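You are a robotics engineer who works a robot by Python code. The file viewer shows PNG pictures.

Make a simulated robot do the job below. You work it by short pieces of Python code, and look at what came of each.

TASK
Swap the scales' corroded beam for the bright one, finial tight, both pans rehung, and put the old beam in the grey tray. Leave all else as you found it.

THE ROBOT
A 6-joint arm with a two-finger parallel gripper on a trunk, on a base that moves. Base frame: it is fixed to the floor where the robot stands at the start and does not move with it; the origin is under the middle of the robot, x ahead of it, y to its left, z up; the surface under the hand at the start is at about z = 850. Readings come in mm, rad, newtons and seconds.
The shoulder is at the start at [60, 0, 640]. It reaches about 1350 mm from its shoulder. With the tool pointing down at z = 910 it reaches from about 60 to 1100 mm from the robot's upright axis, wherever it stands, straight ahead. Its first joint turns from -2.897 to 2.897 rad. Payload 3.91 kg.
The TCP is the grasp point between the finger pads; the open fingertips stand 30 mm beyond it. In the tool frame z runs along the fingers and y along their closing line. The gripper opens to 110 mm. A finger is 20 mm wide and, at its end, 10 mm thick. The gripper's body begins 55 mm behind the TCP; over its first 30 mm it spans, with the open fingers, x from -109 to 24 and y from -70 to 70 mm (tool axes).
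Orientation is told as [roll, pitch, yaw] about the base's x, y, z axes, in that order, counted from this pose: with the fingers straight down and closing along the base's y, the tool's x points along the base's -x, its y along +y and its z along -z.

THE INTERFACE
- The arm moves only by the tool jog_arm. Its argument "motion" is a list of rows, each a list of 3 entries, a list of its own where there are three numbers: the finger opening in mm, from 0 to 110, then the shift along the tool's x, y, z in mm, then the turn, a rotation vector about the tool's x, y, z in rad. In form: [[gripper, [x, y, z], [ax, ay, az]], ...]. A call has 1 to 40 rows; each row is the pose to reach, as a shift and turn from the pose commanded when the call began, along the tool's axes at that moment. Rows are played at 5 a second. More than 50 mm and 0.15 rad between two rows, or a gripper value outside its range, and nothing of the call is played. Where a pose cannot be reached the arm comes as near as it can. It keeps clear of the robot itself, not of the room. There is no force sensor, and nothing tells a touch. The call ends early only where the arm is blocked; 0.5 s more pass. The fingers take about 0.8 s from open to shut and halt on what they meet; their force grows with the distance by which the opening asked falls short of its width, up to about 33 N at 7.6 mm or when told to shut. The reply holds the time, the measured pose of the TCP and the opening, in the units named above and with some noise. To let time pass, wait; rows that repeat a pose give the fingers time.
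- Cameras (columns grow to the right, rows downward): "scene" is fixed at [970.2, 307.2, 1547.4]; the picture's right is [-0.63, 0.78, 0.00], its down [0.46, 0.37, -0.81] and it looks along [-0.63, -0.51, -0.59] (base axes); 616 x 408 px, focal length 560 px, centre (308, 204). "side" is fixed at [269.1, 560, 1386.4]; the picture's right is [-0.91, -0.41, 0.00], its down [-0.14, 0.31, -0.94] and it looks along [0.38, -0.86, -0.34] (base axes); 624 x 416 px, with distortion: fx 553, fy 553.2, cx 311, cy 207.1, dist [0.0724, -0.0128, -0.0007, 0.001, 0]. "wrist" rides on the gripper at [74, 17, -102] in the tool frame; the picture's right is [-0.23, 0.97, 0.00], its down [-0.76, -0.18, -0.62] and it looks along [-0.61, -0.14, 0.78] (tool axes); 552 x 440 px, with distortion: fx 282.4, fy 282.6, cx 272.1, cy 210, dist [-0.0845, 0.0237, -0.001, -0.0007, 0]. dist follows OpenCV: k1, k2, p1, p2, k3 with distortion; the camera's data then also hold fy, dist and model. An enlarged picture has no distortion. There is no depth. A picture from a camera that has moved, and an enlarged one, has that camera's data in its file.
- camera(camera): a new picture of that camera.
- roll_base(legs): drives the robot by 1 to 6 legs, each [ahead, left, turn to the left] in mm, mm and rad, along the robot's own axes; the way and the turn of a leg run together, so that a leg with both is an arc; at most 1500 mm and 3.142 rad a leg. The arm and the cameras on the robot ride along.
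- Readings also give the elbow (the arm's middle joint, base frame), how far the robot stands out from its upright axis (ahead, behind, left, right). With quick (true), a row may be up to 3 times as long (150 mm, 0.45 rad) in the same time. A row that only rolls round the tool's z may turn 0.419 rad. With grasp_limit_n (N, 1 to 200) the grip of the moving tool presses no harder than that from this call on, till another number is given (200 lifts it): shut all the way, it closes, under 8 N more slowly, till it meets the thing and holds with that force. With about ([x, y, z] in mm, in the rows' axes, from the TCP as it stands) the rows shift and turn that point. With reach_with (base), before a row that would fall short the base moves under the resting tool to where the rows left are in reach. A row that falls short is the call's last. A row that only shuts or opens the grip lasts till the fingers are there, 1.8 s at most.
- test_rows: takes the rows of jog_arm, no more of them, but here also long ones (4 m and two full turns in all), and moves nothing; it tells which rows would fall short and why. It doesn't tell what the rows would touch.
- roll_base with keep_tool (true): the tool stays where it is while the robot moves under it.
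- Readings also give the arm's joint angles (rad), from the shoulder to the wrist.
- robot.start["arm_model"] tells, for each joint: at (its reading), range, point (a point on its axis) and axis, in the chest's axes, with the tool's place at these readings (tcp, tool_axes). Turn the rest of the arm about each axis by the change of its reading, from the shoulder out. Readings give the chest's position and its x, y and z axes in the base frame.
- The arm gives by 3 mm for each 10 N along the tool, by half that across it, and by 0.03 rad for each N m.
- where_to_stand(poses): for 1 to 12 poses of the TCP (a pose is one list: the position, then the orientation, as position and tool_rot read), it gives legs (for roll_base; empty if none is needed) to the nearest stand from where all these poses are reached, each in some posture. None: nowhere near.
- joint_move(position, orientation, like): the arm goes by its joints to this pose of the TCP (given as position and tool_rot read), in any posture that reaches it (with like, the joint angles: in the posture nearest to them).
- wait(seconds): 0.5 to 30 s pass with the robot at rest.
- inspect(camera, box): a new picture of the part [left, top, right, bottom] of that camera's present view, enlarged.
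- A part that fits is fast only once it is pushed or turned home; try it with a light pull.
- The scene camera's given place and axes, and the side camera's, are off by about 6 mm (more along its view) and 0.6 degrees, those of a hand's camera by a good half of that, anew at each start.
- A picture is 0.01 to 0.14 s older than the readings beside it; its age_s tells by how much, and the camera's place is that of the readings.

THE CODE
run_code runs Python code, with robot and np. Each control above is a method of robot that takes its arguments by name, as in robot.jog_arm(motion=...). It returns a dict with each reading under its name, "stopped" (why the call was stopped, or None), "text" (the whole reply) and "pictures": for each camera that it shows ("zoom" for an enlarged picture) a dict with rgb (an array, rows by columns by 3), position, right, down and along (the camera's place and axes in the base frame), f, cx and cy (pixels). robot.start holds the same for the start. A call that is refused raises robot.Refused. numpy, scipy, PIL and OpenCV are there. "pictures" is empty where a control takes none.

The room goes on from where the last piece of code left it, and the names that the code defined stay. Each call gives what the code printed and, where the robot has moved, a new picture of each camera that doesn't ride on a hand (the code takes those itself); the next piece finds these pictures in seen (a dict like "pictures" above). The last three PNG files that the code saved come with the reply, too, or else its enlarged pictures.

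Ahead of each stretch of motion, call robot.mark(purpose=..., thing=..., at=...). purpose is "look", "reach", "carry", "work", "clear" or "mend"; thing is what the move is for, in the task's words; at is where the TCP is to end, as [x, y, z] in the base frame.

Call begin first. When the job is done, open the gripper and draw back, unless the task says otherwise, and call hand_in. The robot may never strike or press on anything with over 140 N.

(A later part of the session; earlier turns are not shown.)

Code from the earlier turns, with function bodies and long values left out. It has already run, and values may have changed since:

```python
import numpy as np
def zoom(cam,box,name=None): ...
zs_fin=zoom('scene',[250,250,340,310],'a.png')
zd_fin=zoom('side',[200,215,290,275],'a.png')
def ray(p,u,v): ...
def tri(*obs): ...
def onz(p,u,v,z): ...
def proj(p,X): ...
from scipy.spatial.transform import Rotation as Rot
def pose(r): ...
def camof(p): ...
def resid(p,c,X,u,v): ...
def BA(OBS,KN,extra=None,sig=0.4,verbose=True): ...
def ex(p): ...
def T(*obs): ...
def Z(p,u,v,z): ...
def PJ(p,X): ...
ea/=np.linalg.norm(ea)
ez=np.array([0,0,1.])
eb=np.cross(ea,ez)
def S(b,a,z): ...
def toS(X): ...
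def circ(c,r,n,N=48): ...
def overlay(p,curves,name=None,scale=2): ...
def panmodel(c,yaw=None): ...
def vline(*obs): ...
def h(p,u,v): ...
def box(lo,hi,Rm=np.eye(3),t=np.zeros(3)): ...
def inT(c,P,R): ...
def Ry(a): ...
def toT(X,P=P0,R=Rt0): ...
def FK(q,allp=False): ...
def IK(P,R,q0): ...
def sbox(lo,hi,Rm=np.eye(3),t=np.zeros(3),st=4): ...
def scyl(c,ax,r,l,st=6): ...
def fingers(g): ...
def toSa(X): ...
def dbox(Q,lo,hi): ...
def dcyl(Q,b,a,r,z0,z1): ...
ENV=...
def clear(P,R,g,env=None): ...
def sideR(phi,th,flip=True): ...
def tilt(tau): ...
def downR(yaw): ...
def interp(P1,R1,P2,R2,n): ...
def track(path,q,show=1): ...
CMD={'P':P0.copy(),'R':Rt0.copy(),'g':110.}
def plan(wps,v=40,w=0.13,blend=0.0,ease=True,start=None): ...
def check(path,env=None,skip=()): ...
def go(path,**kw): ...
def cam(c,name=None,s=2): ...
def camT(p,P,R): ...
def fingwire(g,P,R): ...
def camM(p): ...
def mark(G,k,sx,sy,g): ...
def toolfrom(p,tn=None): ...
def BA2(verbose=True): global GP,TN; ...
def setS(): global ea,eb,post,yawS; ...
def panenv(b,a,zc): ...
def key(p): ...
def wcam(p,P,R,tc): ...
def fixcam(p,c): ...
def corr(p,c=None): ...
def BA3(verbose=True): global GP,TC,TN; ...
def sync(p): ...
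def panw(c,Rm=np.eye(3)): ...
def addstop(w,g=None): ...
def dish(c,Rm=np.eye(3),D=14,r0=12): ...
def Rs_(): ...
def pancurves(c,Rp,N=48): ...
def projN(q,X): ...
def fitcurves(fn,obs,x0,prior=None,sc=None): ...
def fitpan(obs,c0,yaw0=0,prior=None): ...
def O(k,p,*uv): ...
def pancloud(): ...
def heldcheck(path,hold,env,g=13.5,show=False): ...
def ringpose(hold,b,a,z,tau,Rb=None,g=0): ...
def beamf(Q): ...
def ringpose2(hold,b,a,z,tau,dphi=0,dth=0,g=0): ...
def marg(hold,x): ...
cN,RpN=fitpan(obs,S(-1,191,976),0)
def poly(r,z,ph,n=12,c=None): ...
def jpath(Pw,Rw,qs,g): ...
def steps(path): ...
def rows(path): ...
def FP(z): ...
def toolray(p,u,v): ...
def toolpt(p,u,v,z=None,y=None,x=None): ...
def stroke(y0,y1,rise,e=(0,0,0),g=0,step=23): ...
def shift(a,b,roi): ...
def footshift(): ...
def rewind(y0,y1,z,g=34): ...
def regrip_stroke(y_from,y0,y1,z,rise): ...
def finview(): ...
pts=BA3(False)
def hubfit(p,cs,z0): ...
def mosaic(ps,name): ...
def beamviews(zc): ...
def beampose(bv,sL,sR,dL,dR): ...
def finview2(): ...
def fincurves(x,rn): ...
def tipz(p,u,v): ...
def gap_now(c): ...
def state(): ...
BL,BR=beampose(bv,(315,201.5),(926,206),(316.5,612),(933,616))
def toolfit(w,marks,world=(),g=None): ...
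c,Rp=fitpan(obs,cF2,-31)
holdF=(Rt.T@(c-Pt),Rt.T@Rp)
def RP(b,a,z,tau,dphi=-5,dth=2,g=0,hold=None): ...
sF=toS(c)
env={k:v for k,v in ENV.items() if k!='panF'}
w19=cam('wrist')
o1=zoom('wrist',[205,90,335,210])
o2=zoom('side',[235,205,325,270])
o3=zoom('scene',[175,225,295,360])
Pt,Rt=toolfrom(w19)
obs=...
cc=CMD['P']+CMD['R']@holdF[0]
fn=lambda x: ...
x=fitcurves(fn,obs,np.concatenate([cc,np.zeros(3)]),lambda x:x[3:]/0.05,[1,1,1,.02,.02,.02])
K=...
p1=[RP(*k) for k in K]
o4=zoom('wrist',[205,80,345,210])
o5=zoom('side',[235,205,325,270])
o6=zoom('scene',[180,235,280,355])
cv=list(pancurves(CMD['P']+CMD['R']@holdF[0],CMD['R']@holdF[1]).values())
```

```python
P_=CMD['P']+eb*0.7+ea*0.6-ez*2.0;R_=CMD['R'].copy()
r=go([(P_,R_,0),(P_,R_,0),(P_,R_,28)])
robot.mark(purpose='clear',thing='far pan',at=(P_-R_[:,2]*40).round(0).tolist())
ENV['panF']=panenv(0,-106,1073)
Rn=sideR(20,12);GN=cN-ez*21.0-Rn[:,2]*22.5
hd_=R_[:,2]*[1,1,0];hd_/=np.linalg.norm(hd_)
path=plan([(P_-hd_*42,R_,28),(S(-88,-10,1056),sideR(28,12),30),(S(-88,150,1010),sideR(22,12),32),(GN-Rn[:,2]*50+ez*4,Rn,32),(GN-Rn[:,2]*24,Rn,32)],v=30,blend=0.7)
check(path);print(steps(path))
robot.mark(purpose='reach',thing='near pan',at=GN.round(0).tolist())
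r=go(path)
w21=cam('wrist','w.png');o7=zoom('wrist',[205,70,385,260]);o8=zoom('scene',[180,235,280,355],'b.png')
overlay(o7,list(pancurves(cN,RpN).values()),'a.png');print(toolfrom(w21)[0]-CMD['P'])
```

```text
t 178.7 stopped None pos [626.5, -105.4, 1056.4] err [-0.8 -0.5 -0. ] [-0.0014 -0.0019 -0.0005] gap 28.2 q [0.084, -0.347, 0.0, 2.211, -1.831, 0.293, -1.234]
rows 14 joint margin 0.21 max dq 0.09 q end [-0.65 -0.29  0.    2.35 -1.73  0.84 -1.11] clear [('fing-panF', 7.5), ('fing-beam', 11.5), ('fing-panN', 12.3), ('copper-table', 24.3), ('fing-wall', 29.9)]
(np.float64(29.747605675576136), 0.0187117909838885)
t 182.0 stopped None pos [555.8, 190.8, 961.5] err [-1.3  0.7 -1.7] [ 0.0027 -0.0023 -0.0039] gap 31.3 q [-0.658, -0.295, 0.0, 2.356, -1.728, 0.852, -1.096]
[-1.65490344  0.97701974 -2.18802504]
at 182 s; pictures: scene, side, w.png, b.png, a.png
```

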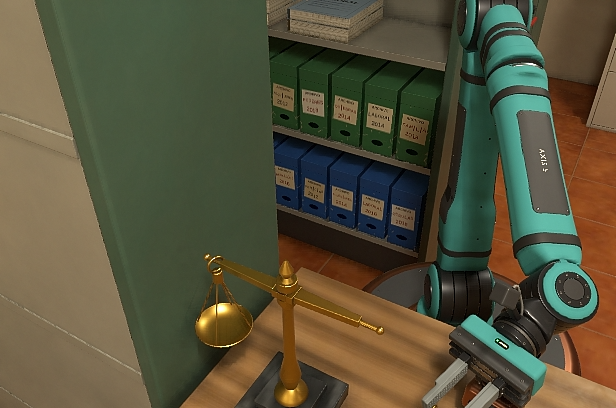

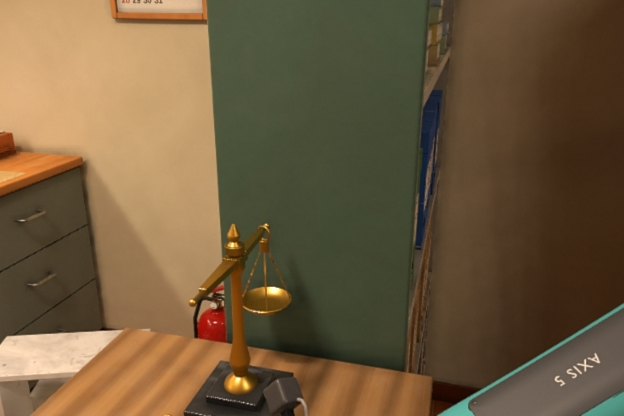

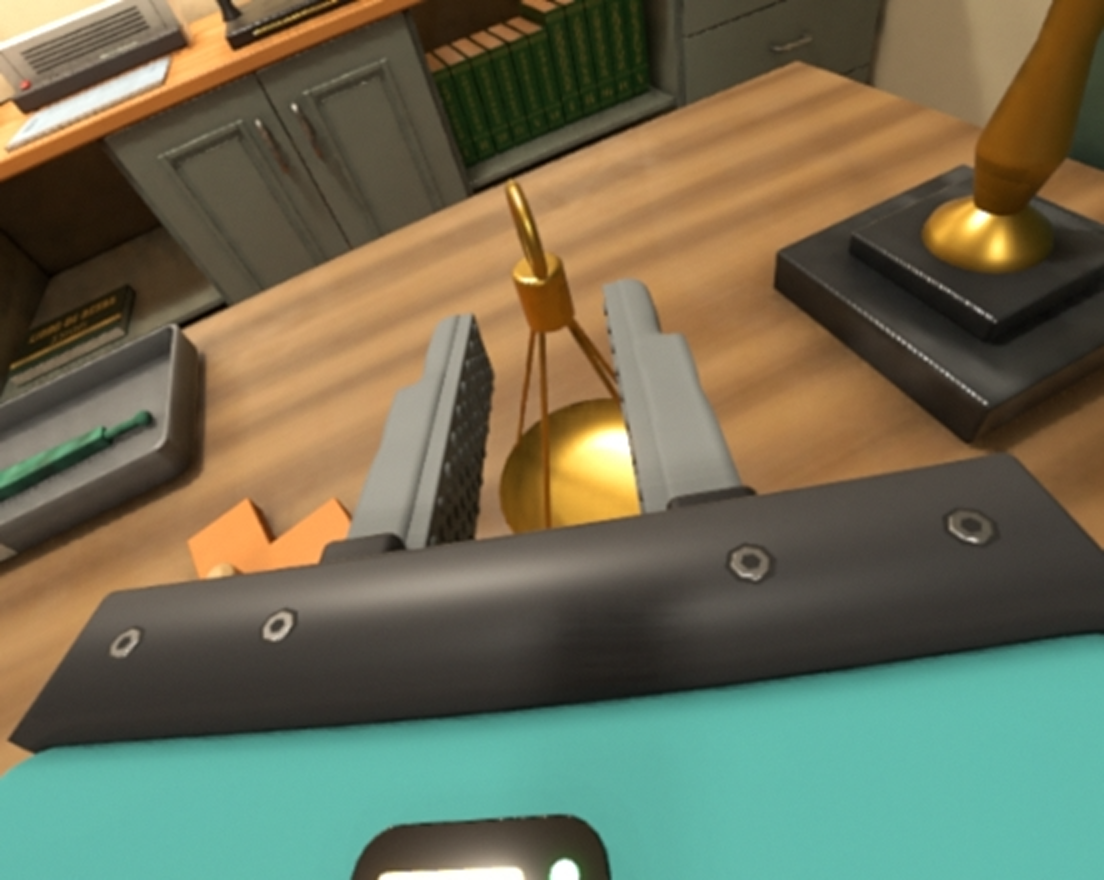

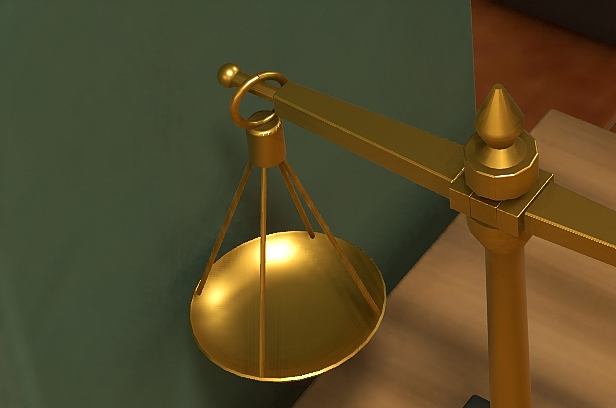

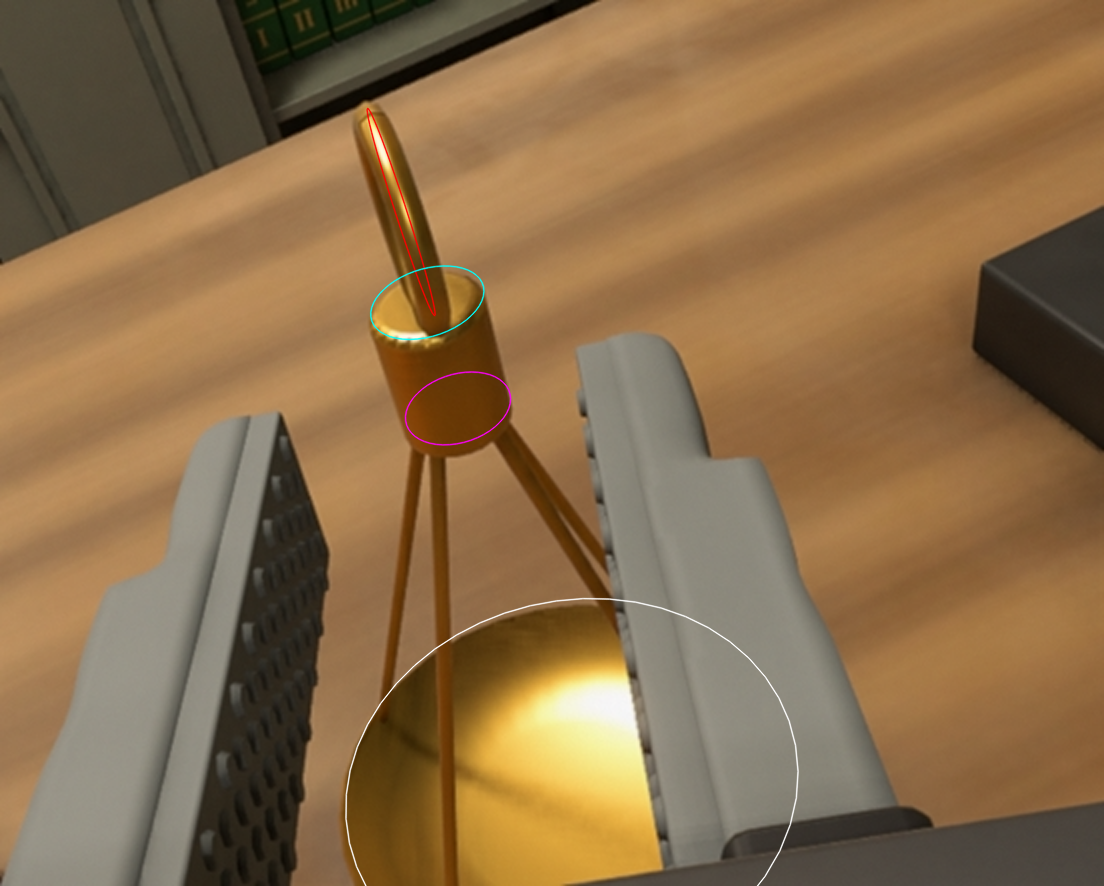

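```python
CMD['P']=CMD['P']+np.array([-1.0,0.5,-1.2])
Pg=GN-ez*0.3
path=plan([(Pg,Rn,26)],v=12)
r=go(path+[(Pg,Rn,0)],grasp_limit_n=25)
w22=cam('wrist');o9=zoom('wrist',[215,105,365,275]);
overlay(o9,list(pancurves(cN,RpN).values()),'a.png');Pt,Rt=toolfrom(w22);print(Pt-CMD['P'],Rt.T@(cN-Pt))
```

```text
t 184.4 stopped None pos [580.5, 184.3, 959.3] err [ 0.4 -1.1  1.4] [ 0.0023 -0.0001 -0.0029] gap 13.4 q [-0.607, -0.264, 0.0, 2.332, -1.765, 0.806, -1.075]
[ 0.90667155 -1.16767651  1.99739336] [18.6815545  -1.03104855 17.35061218]
at 184 s; pictures: scene, side, a.png
```

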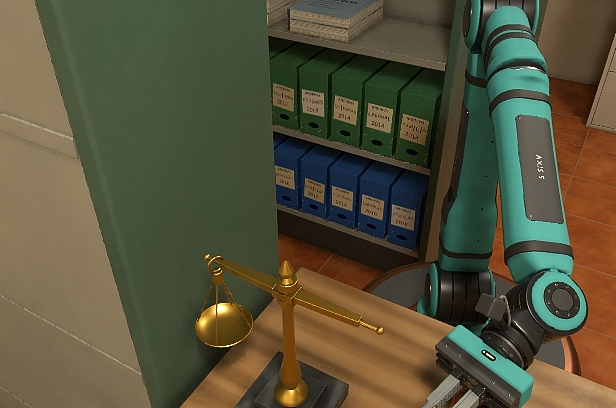

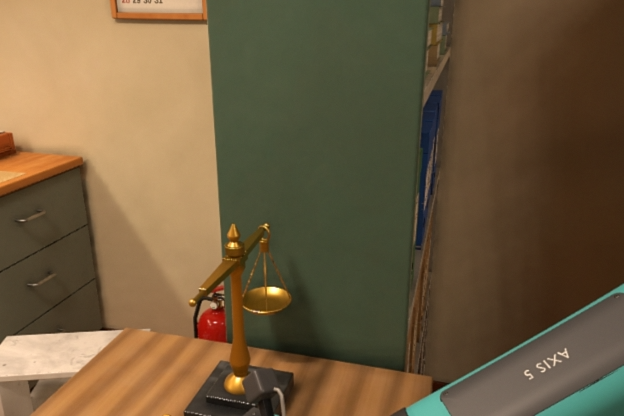

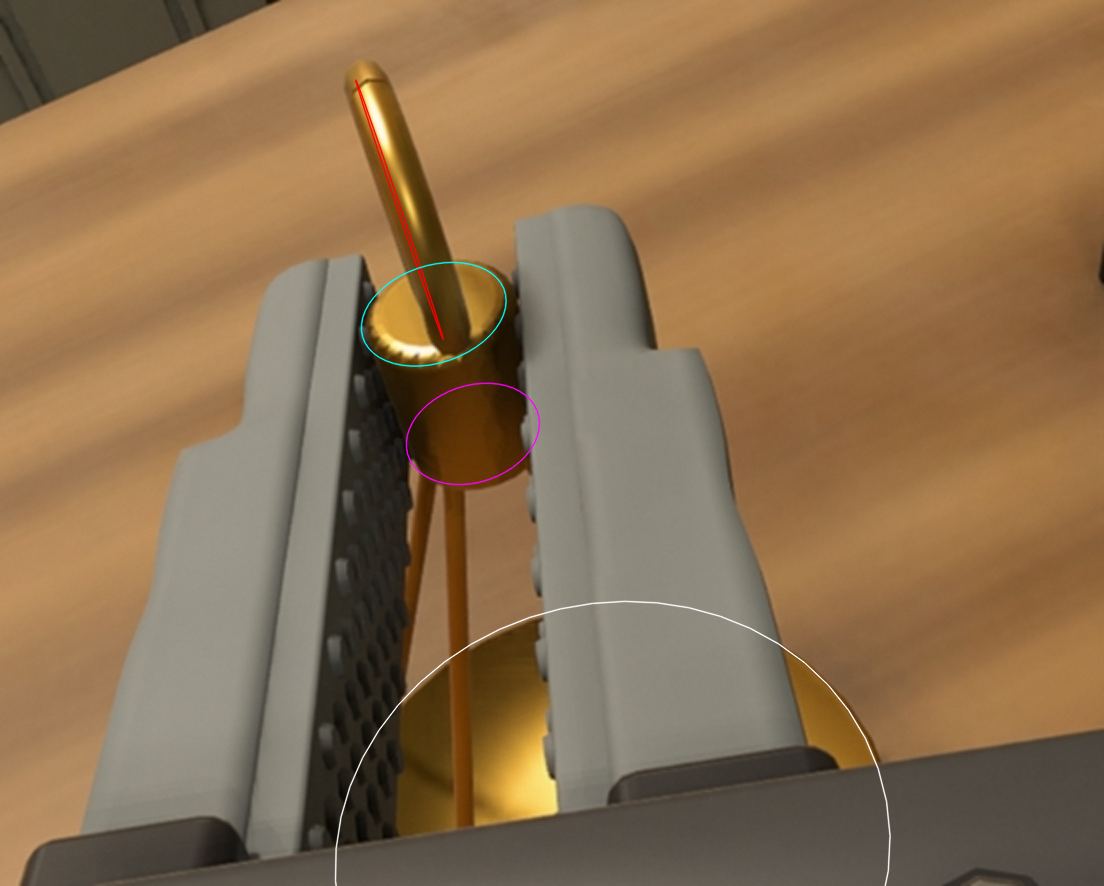

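```python
CMD['P']=CMD['P']+np.array([0.7,-0.7,1.0])
holdN=(np.array([18.8,-0.2,17.3]),Rn.T@RpN)
def RN_(b,a,z,g=0): return (S(b,a,z)-Rn@holdN[0],Rn,g)
env={k:v for k,v in ENV.items() if k!='panN'}
p1=plan([RN_(-0.5,190,1010),RN_(0,170,1066),RN_(0,145,1077.6)],v=25,blend=0.8)[:-1]+[RN_(0,143,1077.4),RN_(0,136,1077.6),RN_(0,133,1077.6)]
heldcheck(p1,holdN,env);check([(P,R,13.5) for P,R,g in p1],env);print(steps(p1))
heldcheck([RN_(0,a,1077.6) for a in (128,124,120,116,112,108,106)],holdN,env,show=True)
robot.mark(purpose='carry',thing='near pan',at=RN_(0,106,1073)[0].round(0).tolist())
r=go(p1)
w23=cam('wrist');o10=zoom('wrist',[215,90,345,210]);o11=zoom('side',[150,275,240,335]);o12=zoom('scene',[340,300,430,370])
cv=list(pancurves(CMD['P']+CMD['R']@holdN[0],CMD['R']@holdN[1]).values())
overlay(o10,[BR],'a.png');overlay(o11,cv,'b.png');overlay(o12,cv,'c.png');print(toolfrom(w23)[0]-CMD['P'])
```

```text
[('fing-beam', 7.3), ('ring-beam', 8.9), ('dish-table', 9.4), ('hub-beam', 10.0), ('copper-table', 33.6), ('dish-beam', 35.7), ('rail-beam', 71.5), ('dish-post', 77.8)]
rows 8 joint margin 0.25 max dq 0.07 q end [-0.47 -0.36  0.    2.21 -1.59  0.65 -1.39] clear [('fing-beam', 7.3), ('copper-table', 33.6), ('rail-beam', 71.5), ('rail-table', 90.3), ('copper-beam', 92.4)]
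(np.float64(24.4830865600292), 1.150510010582735e-16)
[  -0.   128.  1077.6] [('ring-beam', 5.3), ('fing-beam', 6.9), ('hub-beam', 8.8), ('dish-beam', 35.6)]
[  -0.   124.  1077.6] [('ring-beam', 3.5), ('fing-beam', 7.1), ('hub-beam', 9.1), ('dish-beam', 36.0)]
[   0.   120.  1077.6] [('ring-beam', 2.7), ('fing-beam', 8.1), ('hub-beam', 10.5), ('dish-beam', 36.8)]
[   0.   116.  1077.6] [('ring-beam', 3.5), ('fing-beam', 6.4), ('hub-beam', 9.1), ('dish-beam', 36.0)]
[   0.   112.  1077.6] [('ring-beam', 4.5), ('fing-beam', 5.8), ('hub-beam', 8.9), ('dish-beam', 35.7)]
[  -0.   108.  1077.6] [('ring-beam', 4.5), ('fing-beam', 5.5), ('hub-beam', 9.8), ('dish-beam', 35.7)]
[  -0.   106.  1077.6] [('ring-beam', 4.5), ('fing-beam', 5.4), ('hub-beam', 9.4), ('dish-beam', 35.7)]
[('ring-beam', 2.7), ('fing-beam', 5.4), ('hub-beam', 8.8), ('dish-beam', 35.6), ('dish-post', 50.9), ('rail-beam', 62.4), ('fing-post', 73.5), ('copper-beam', 80.7)]
t 186.4 stopped None pos [591.0, 127.1, 1063.6] err [ 0.8 -0.3  0.8] [ 0.0005 -0.0059 -0.0028] gap 13.3 q [-0.464, -0.363, 0.0, 2.211, -1.597, 0.651, -1.377]
[ 0.95945568 -0.44091206  0.052845  ]
at 186 s; pictures: scene, side, a.png, b.png, c.png
```

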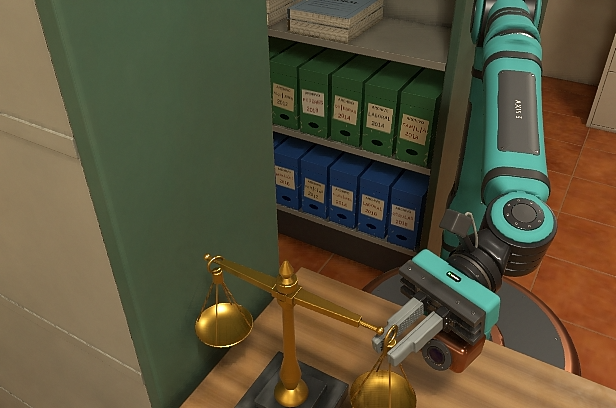

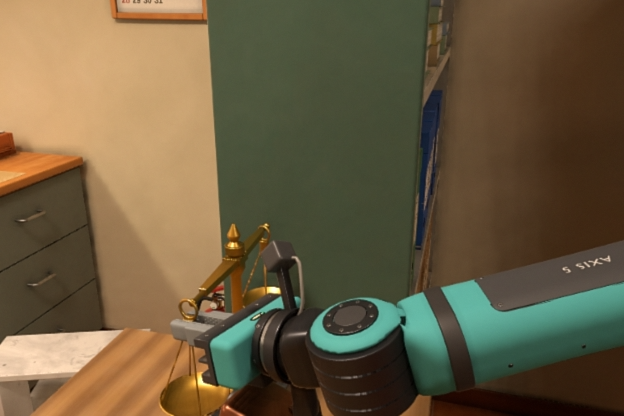

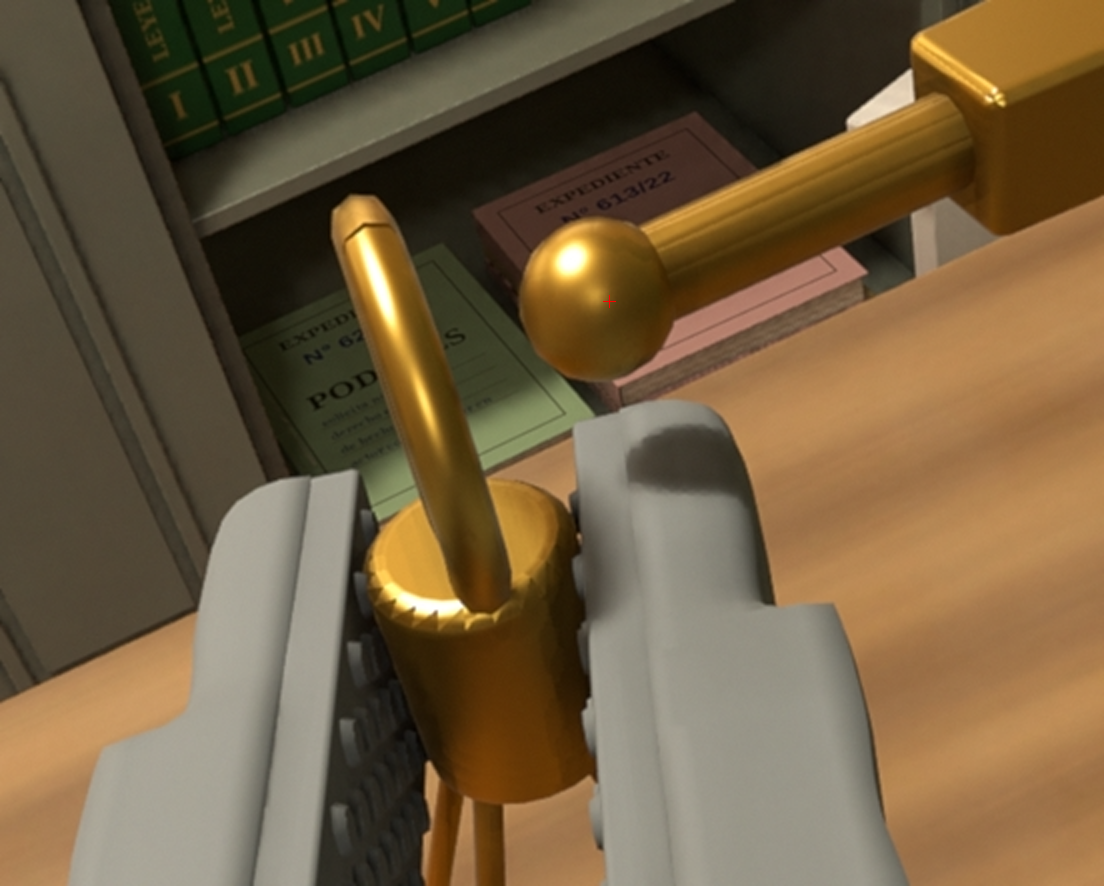

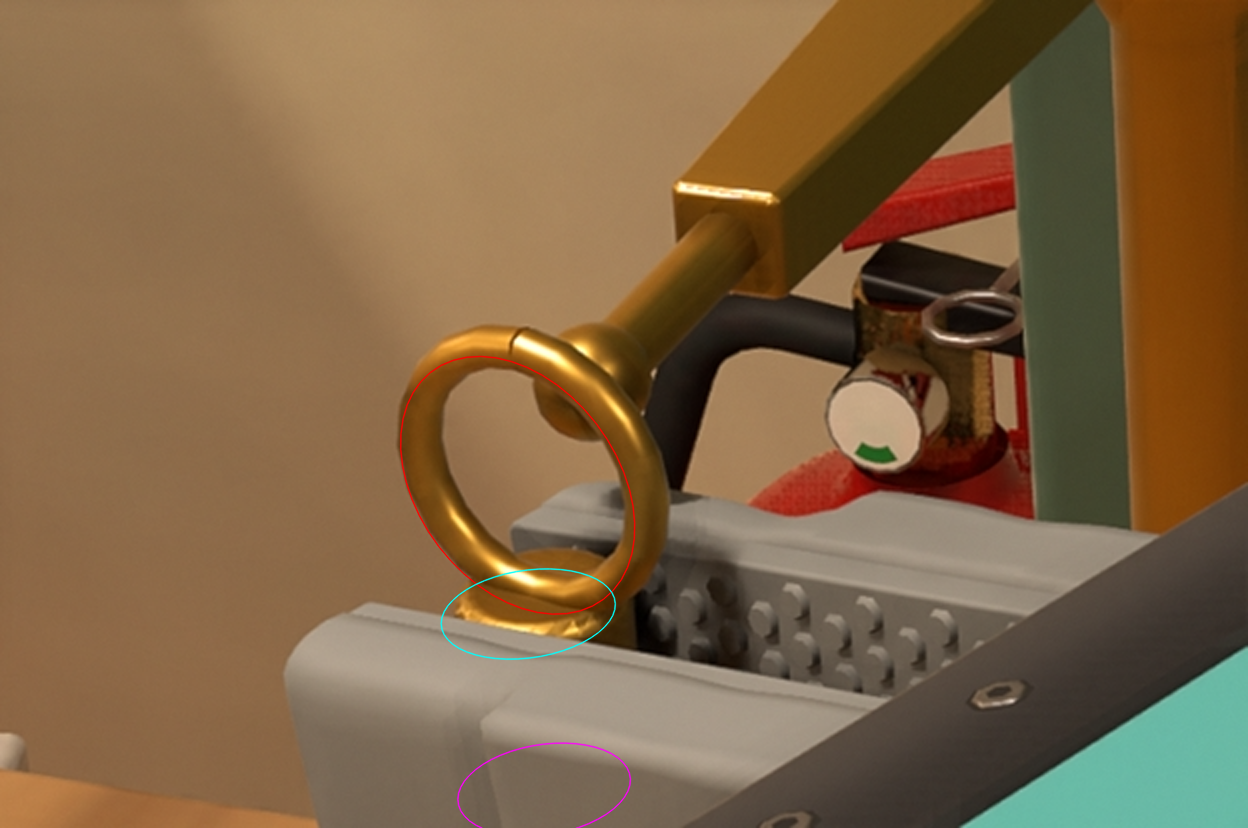

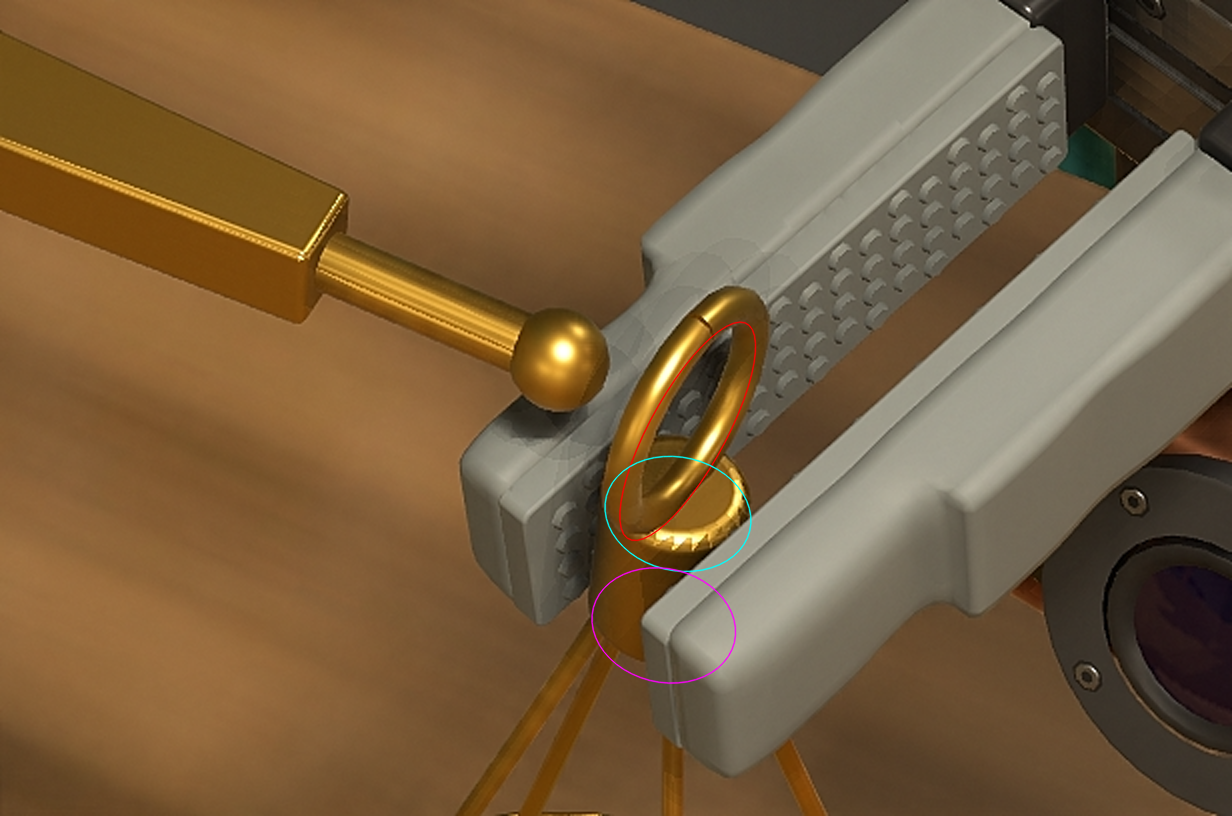

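```python
obs=O('ring',o12,(625,470),(650,395),(730,302),(753,330),(740,390),(705,450),(665,505),(635,520))+O('ring',o11,(422,420),(450,360),(560,358),(620,415),(645,490),(635,565),(590,592),(520,585),(460,530))+O('seam',o12,(703,320))+O('seam',o11,(519,335))
cc=CMD['P']+CMD['R']@holdN[0]
fn=lambda x:pancurves(x[:3],Rot.from_rotvec(x[3:]).as_matrix()@CMD['R']@holdN[1],96)
x=fitcurves(fn,obs,np.concatenate([cc,np.zeros(3)]),lambda x:x[3:]/0.05,[1,1,1,.02,.02,.02]);print(toS(x[:3]),toS(cc),np.degrees(x[3:]).round(1))
CMD['P']=CMD['P']+0.8*(x[:3]-cc)
p1=[RN_(0,a,z) for a,z in((130,1078.5),(125,1078.6),(119.5,1078.6),(114,1078.5),(109.5,1077.9),(106.7,1076.3),(105.8,1074.3),(105.8,1073.2))]
r=go(p1)
w24=cam('wrist');o13=zoom('wrist',[215,90,345,210],'a.png');o14=zoom('side',[160,275,250,335]);o15=zoom('scene',[335,300,425,370])
cv=list(pancurves(CMD['P']+CMD['R']@holdN[0],CMD['R']@holdN[1]).values())
overlay(o14,cv,'b.png');overlay(o15,cv,'c.png');
```

```text
rms 0.23 max 0.42
[  -1.3  132.3 1078.8] [  -0.   133.  1077.6] [-0.3 -0.  -0.1]
t 188.5 stopped None pos [593.7, 100.5, 1057.3] err [-0.6  0.  -1.1] [-0.0005 -0.0067 -0.0057] gap 13.3 q [-0.396, -0.374, 0.0, 2.227, -1.628, 0.586, -1.363]
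at 189 s; pictures: scene, side, a.png, b.png, c.png
```

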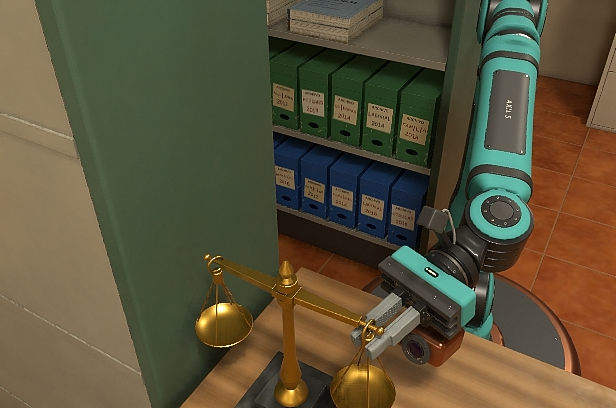

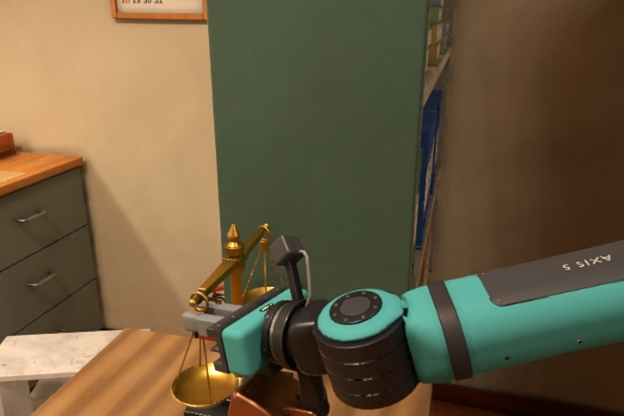

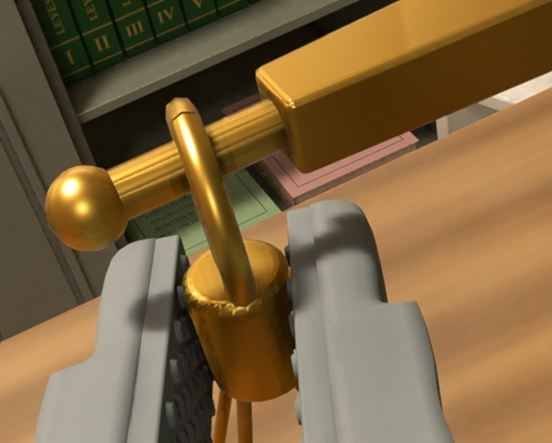

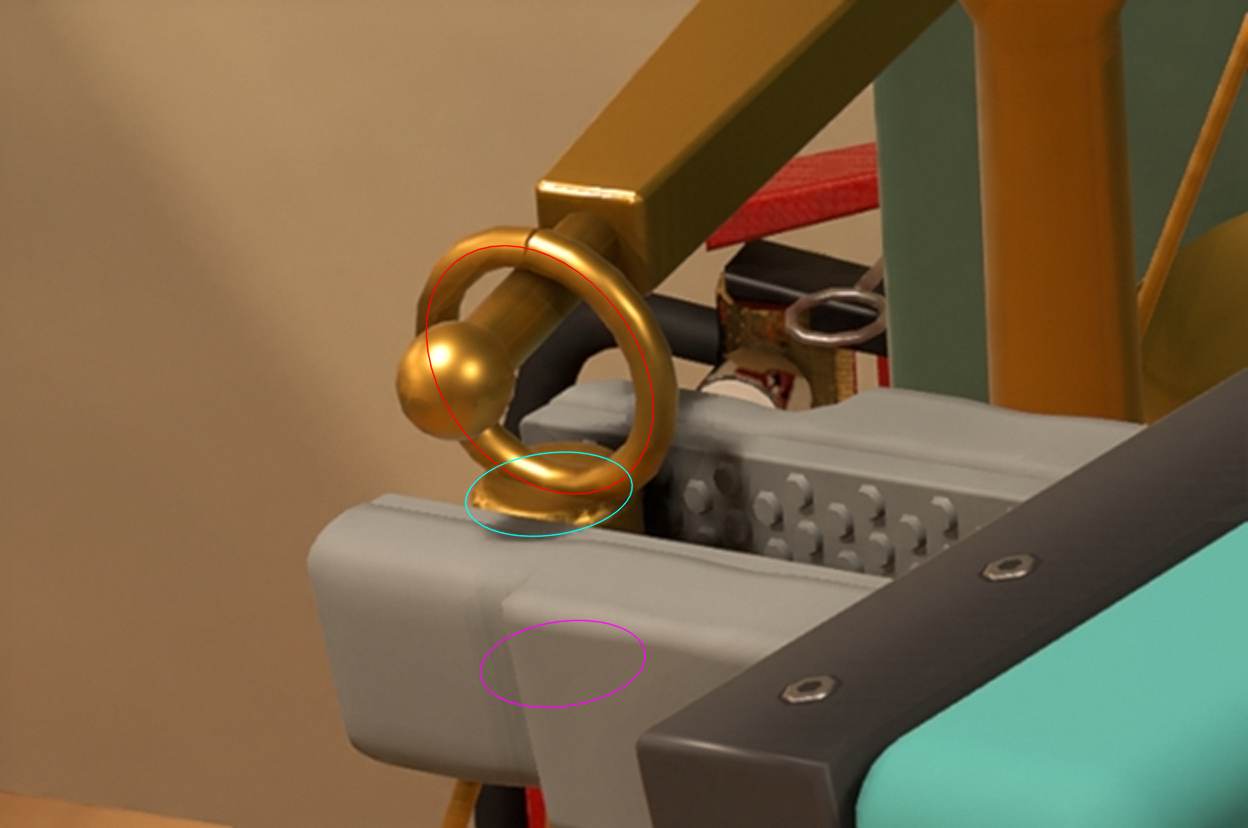

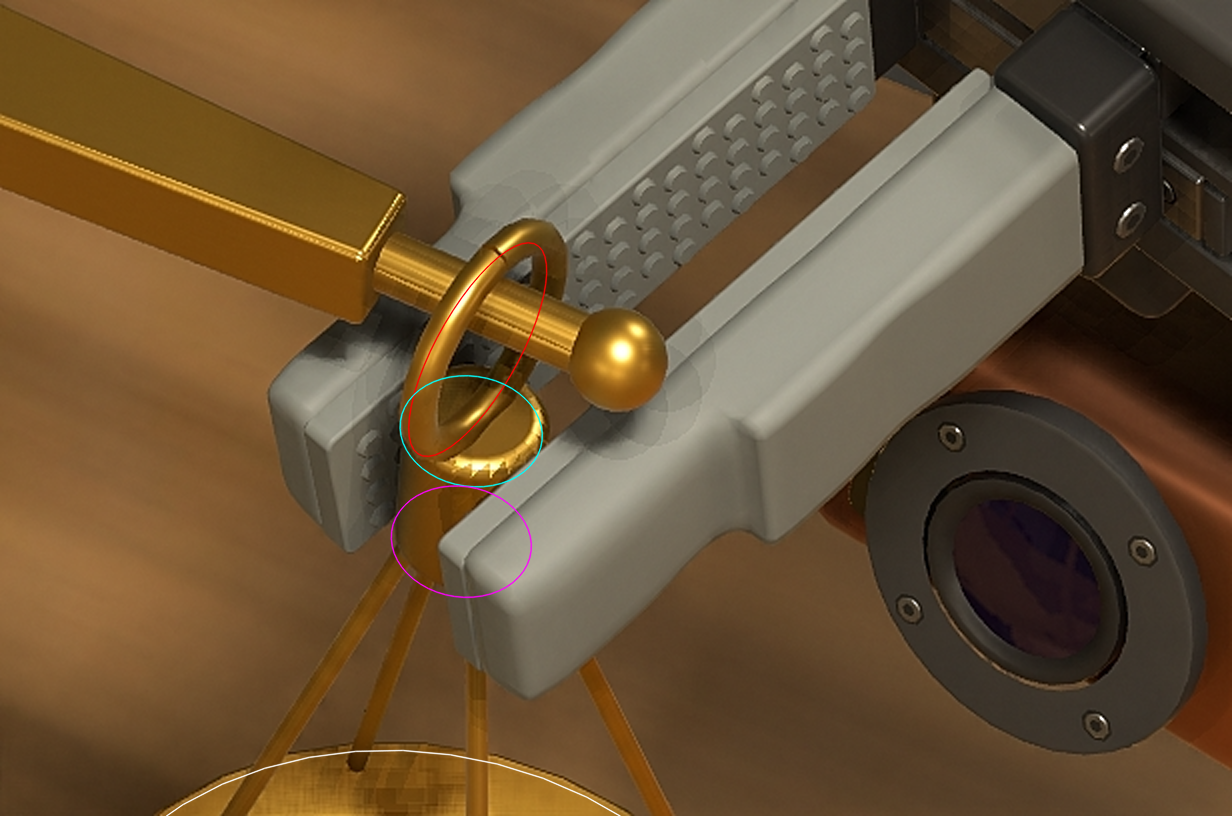

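```python
ENV['panN']=panenv(0,105.6,1073.5)
P_=CMD['P'].copy();hd_=Rn[:,2]*[1,1,0];hd_/=np.linalg.norm(hd_)
END=S(-115,175,1135)
path=[(P_,Rn,32)]+plan([(P_-hd_*50,Rn,36),(END,sideR(24,24),110)],v=25,w=0.08,blend=0.8,start=(P_,Rn,32))
check(path);print(steps(path))
robot.mark(purpose='clear',thing='near pan',at=END.round(0).tolist())
r=go(path)
r=robot.wait(seconds=2)
z_s=zoom('scene',[180,230,410,408]);z_d=zoom('side',[150,210,320,416]);overlay(z_s,[],'a.png');overlay(z_d,[],'b.png')
w25=cam('wrist','c.png')
```

```text
rows 9 joint margin 0.31 max dq 0.11 q end [-0.67 -0.47  0.    2.07 -1.08  0.99 -1.83] clear [('fing-panN', 9.0), ('fing-beam', 9.8), ('copper-panN', 34.7), ('rail-panN', 60.6), ('rail-beam', 61.5)]
(np.float64(21.603165126724775), 0.04710854664913325)
t 191.0 stopped None pos [491.6, 146.9, 1134.4] err [ 0.9 -1.  -0.6] [ 0.0006 -0.0054  0.0008] gap 109.8 q [-0.667, -0.478, 0.0, 2.077, -1.087, 0.981, -1.827]
at 193 s; pictures: scene, side, a.png, b.png, c.png
```

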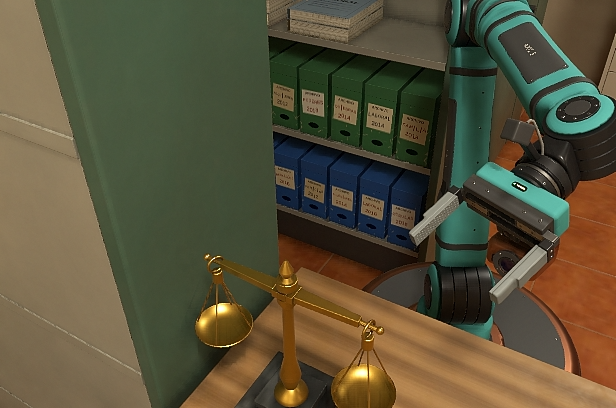

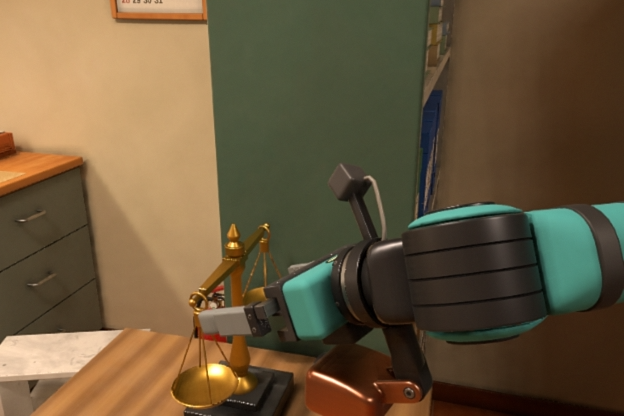

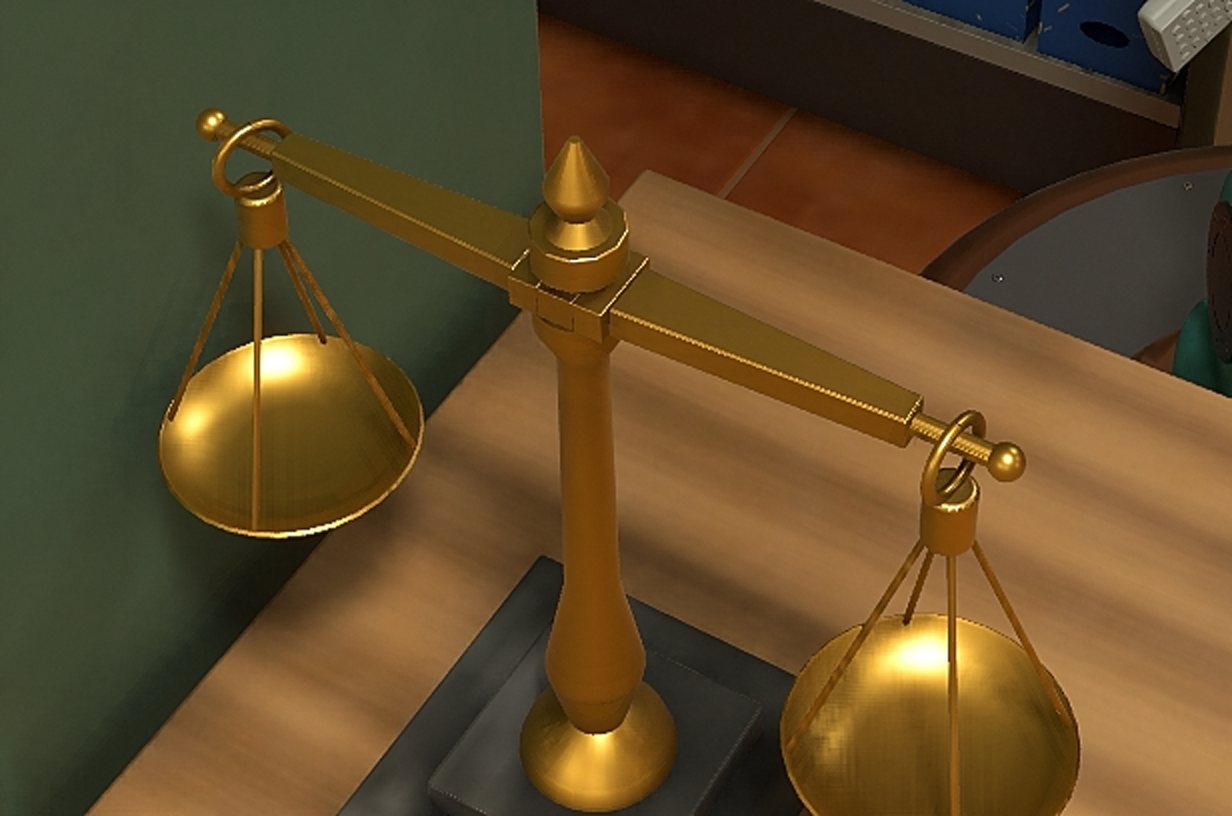

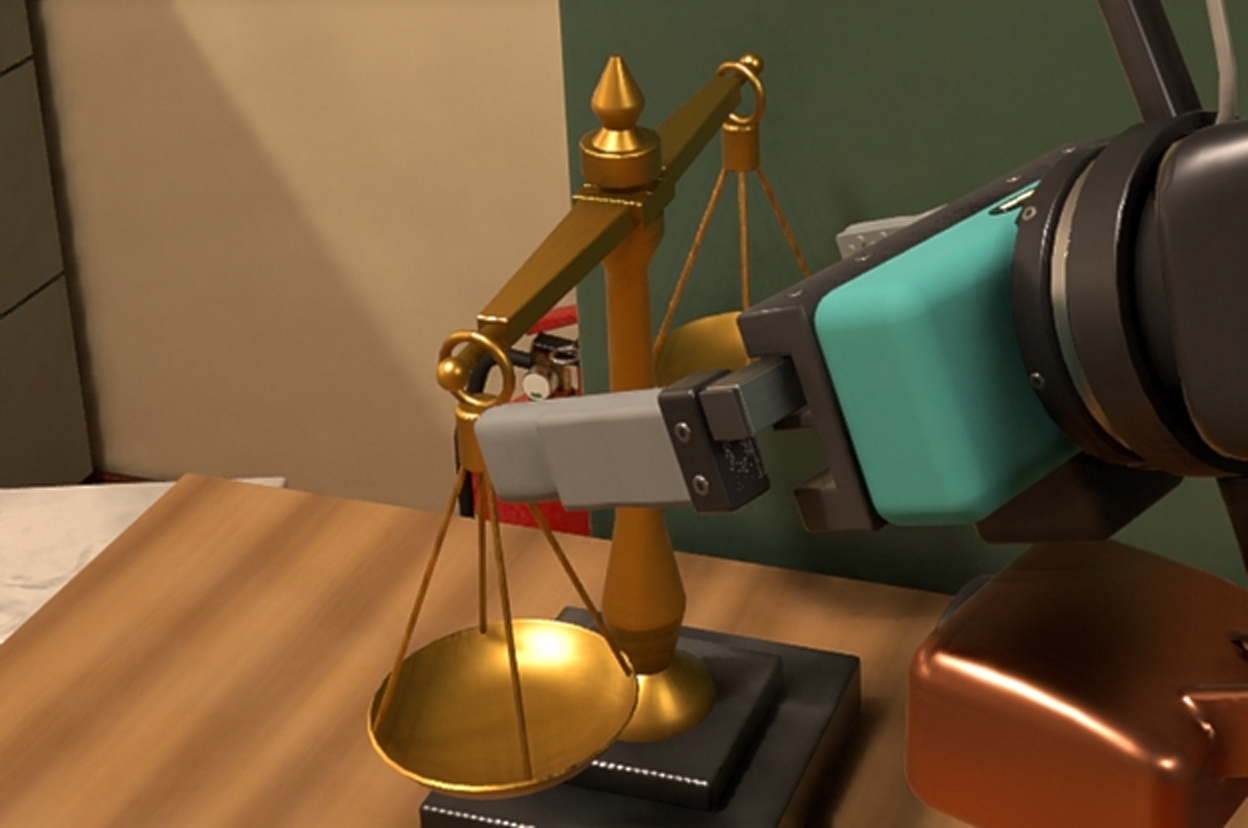

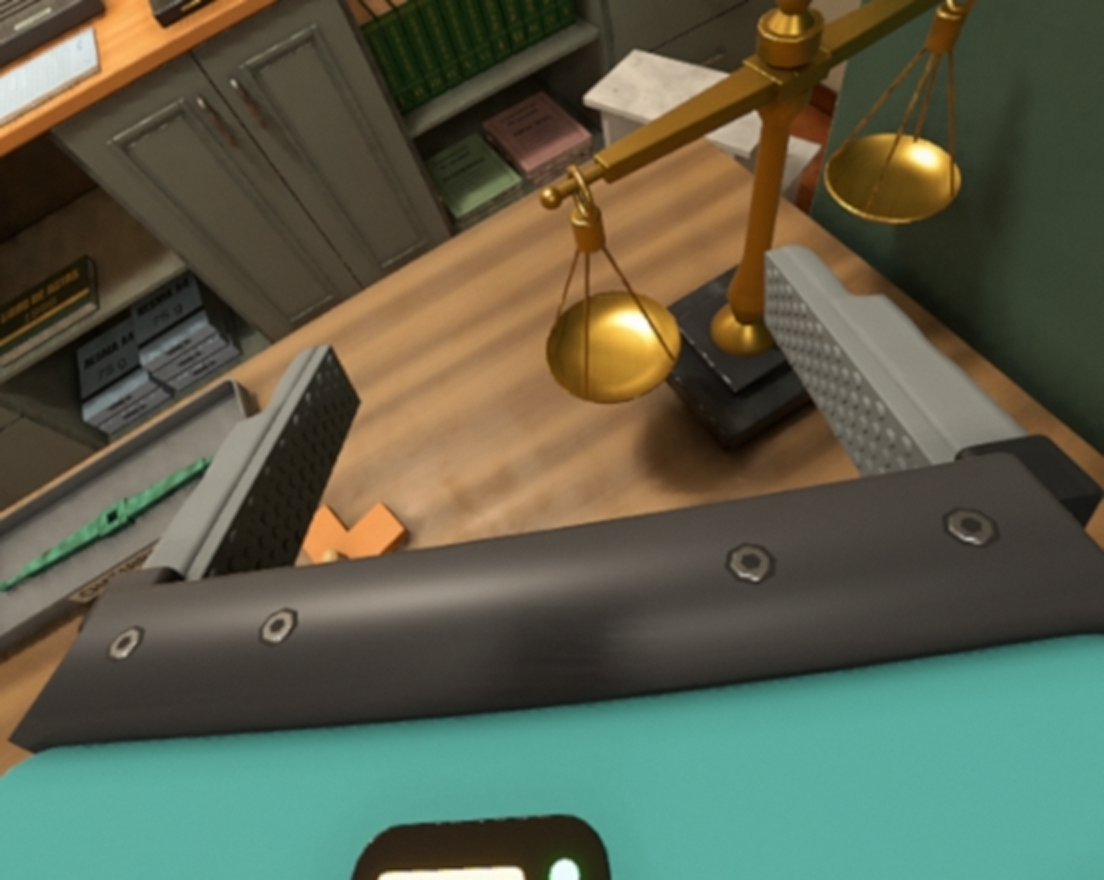

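```python
c=zoom('scene',[250,250,340,310]);d=zoom('side',[200,215,290,275]);gap_now(c);print(shift(zd_fin,d,(205,45,265,110)));footshift()
mosaic([zs_fin,c,zoom('scene',[185,240,265,300]),zoom('scene',[335,305,415,365])],'a.png')
print(toS(Z(*h(w25,385,503),858)),toS(Z(*h(w21,337,498),858)),toS(pts['o1']))
```

```text
tip shift px (np.float64(-0.3), np.float64(1.6), 0.91) => mm above tight -0.36
(np.float64(-1.8), np.float64(0.6), 0.89)
scene corner (np.float64(-0.1), np.float64(0.9), 0.99) bell (np.float64(0.1), np.float64(1.0), 0.99) side corner (np.float64(-1.0), np.float64(0.2), 0.99) upper (np.float64(-1.8), np.float64(0.0), 0.99)
[ 50.6 295.8 858. ] [ 52.4 298.1 858. ] [ 17.4 285.4 857.9]
at 193 s; pictures: a.png
```

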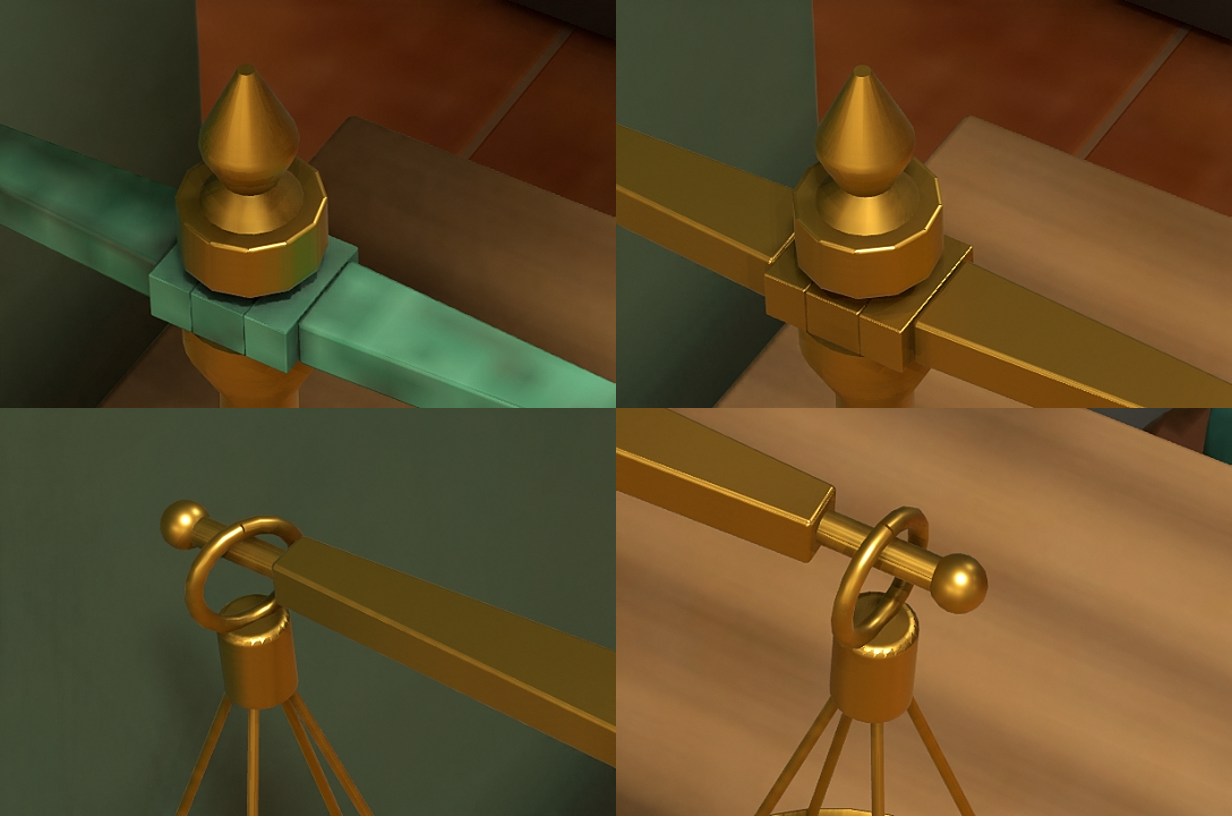

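Request:
hand_in()

```text
Handed in.
```

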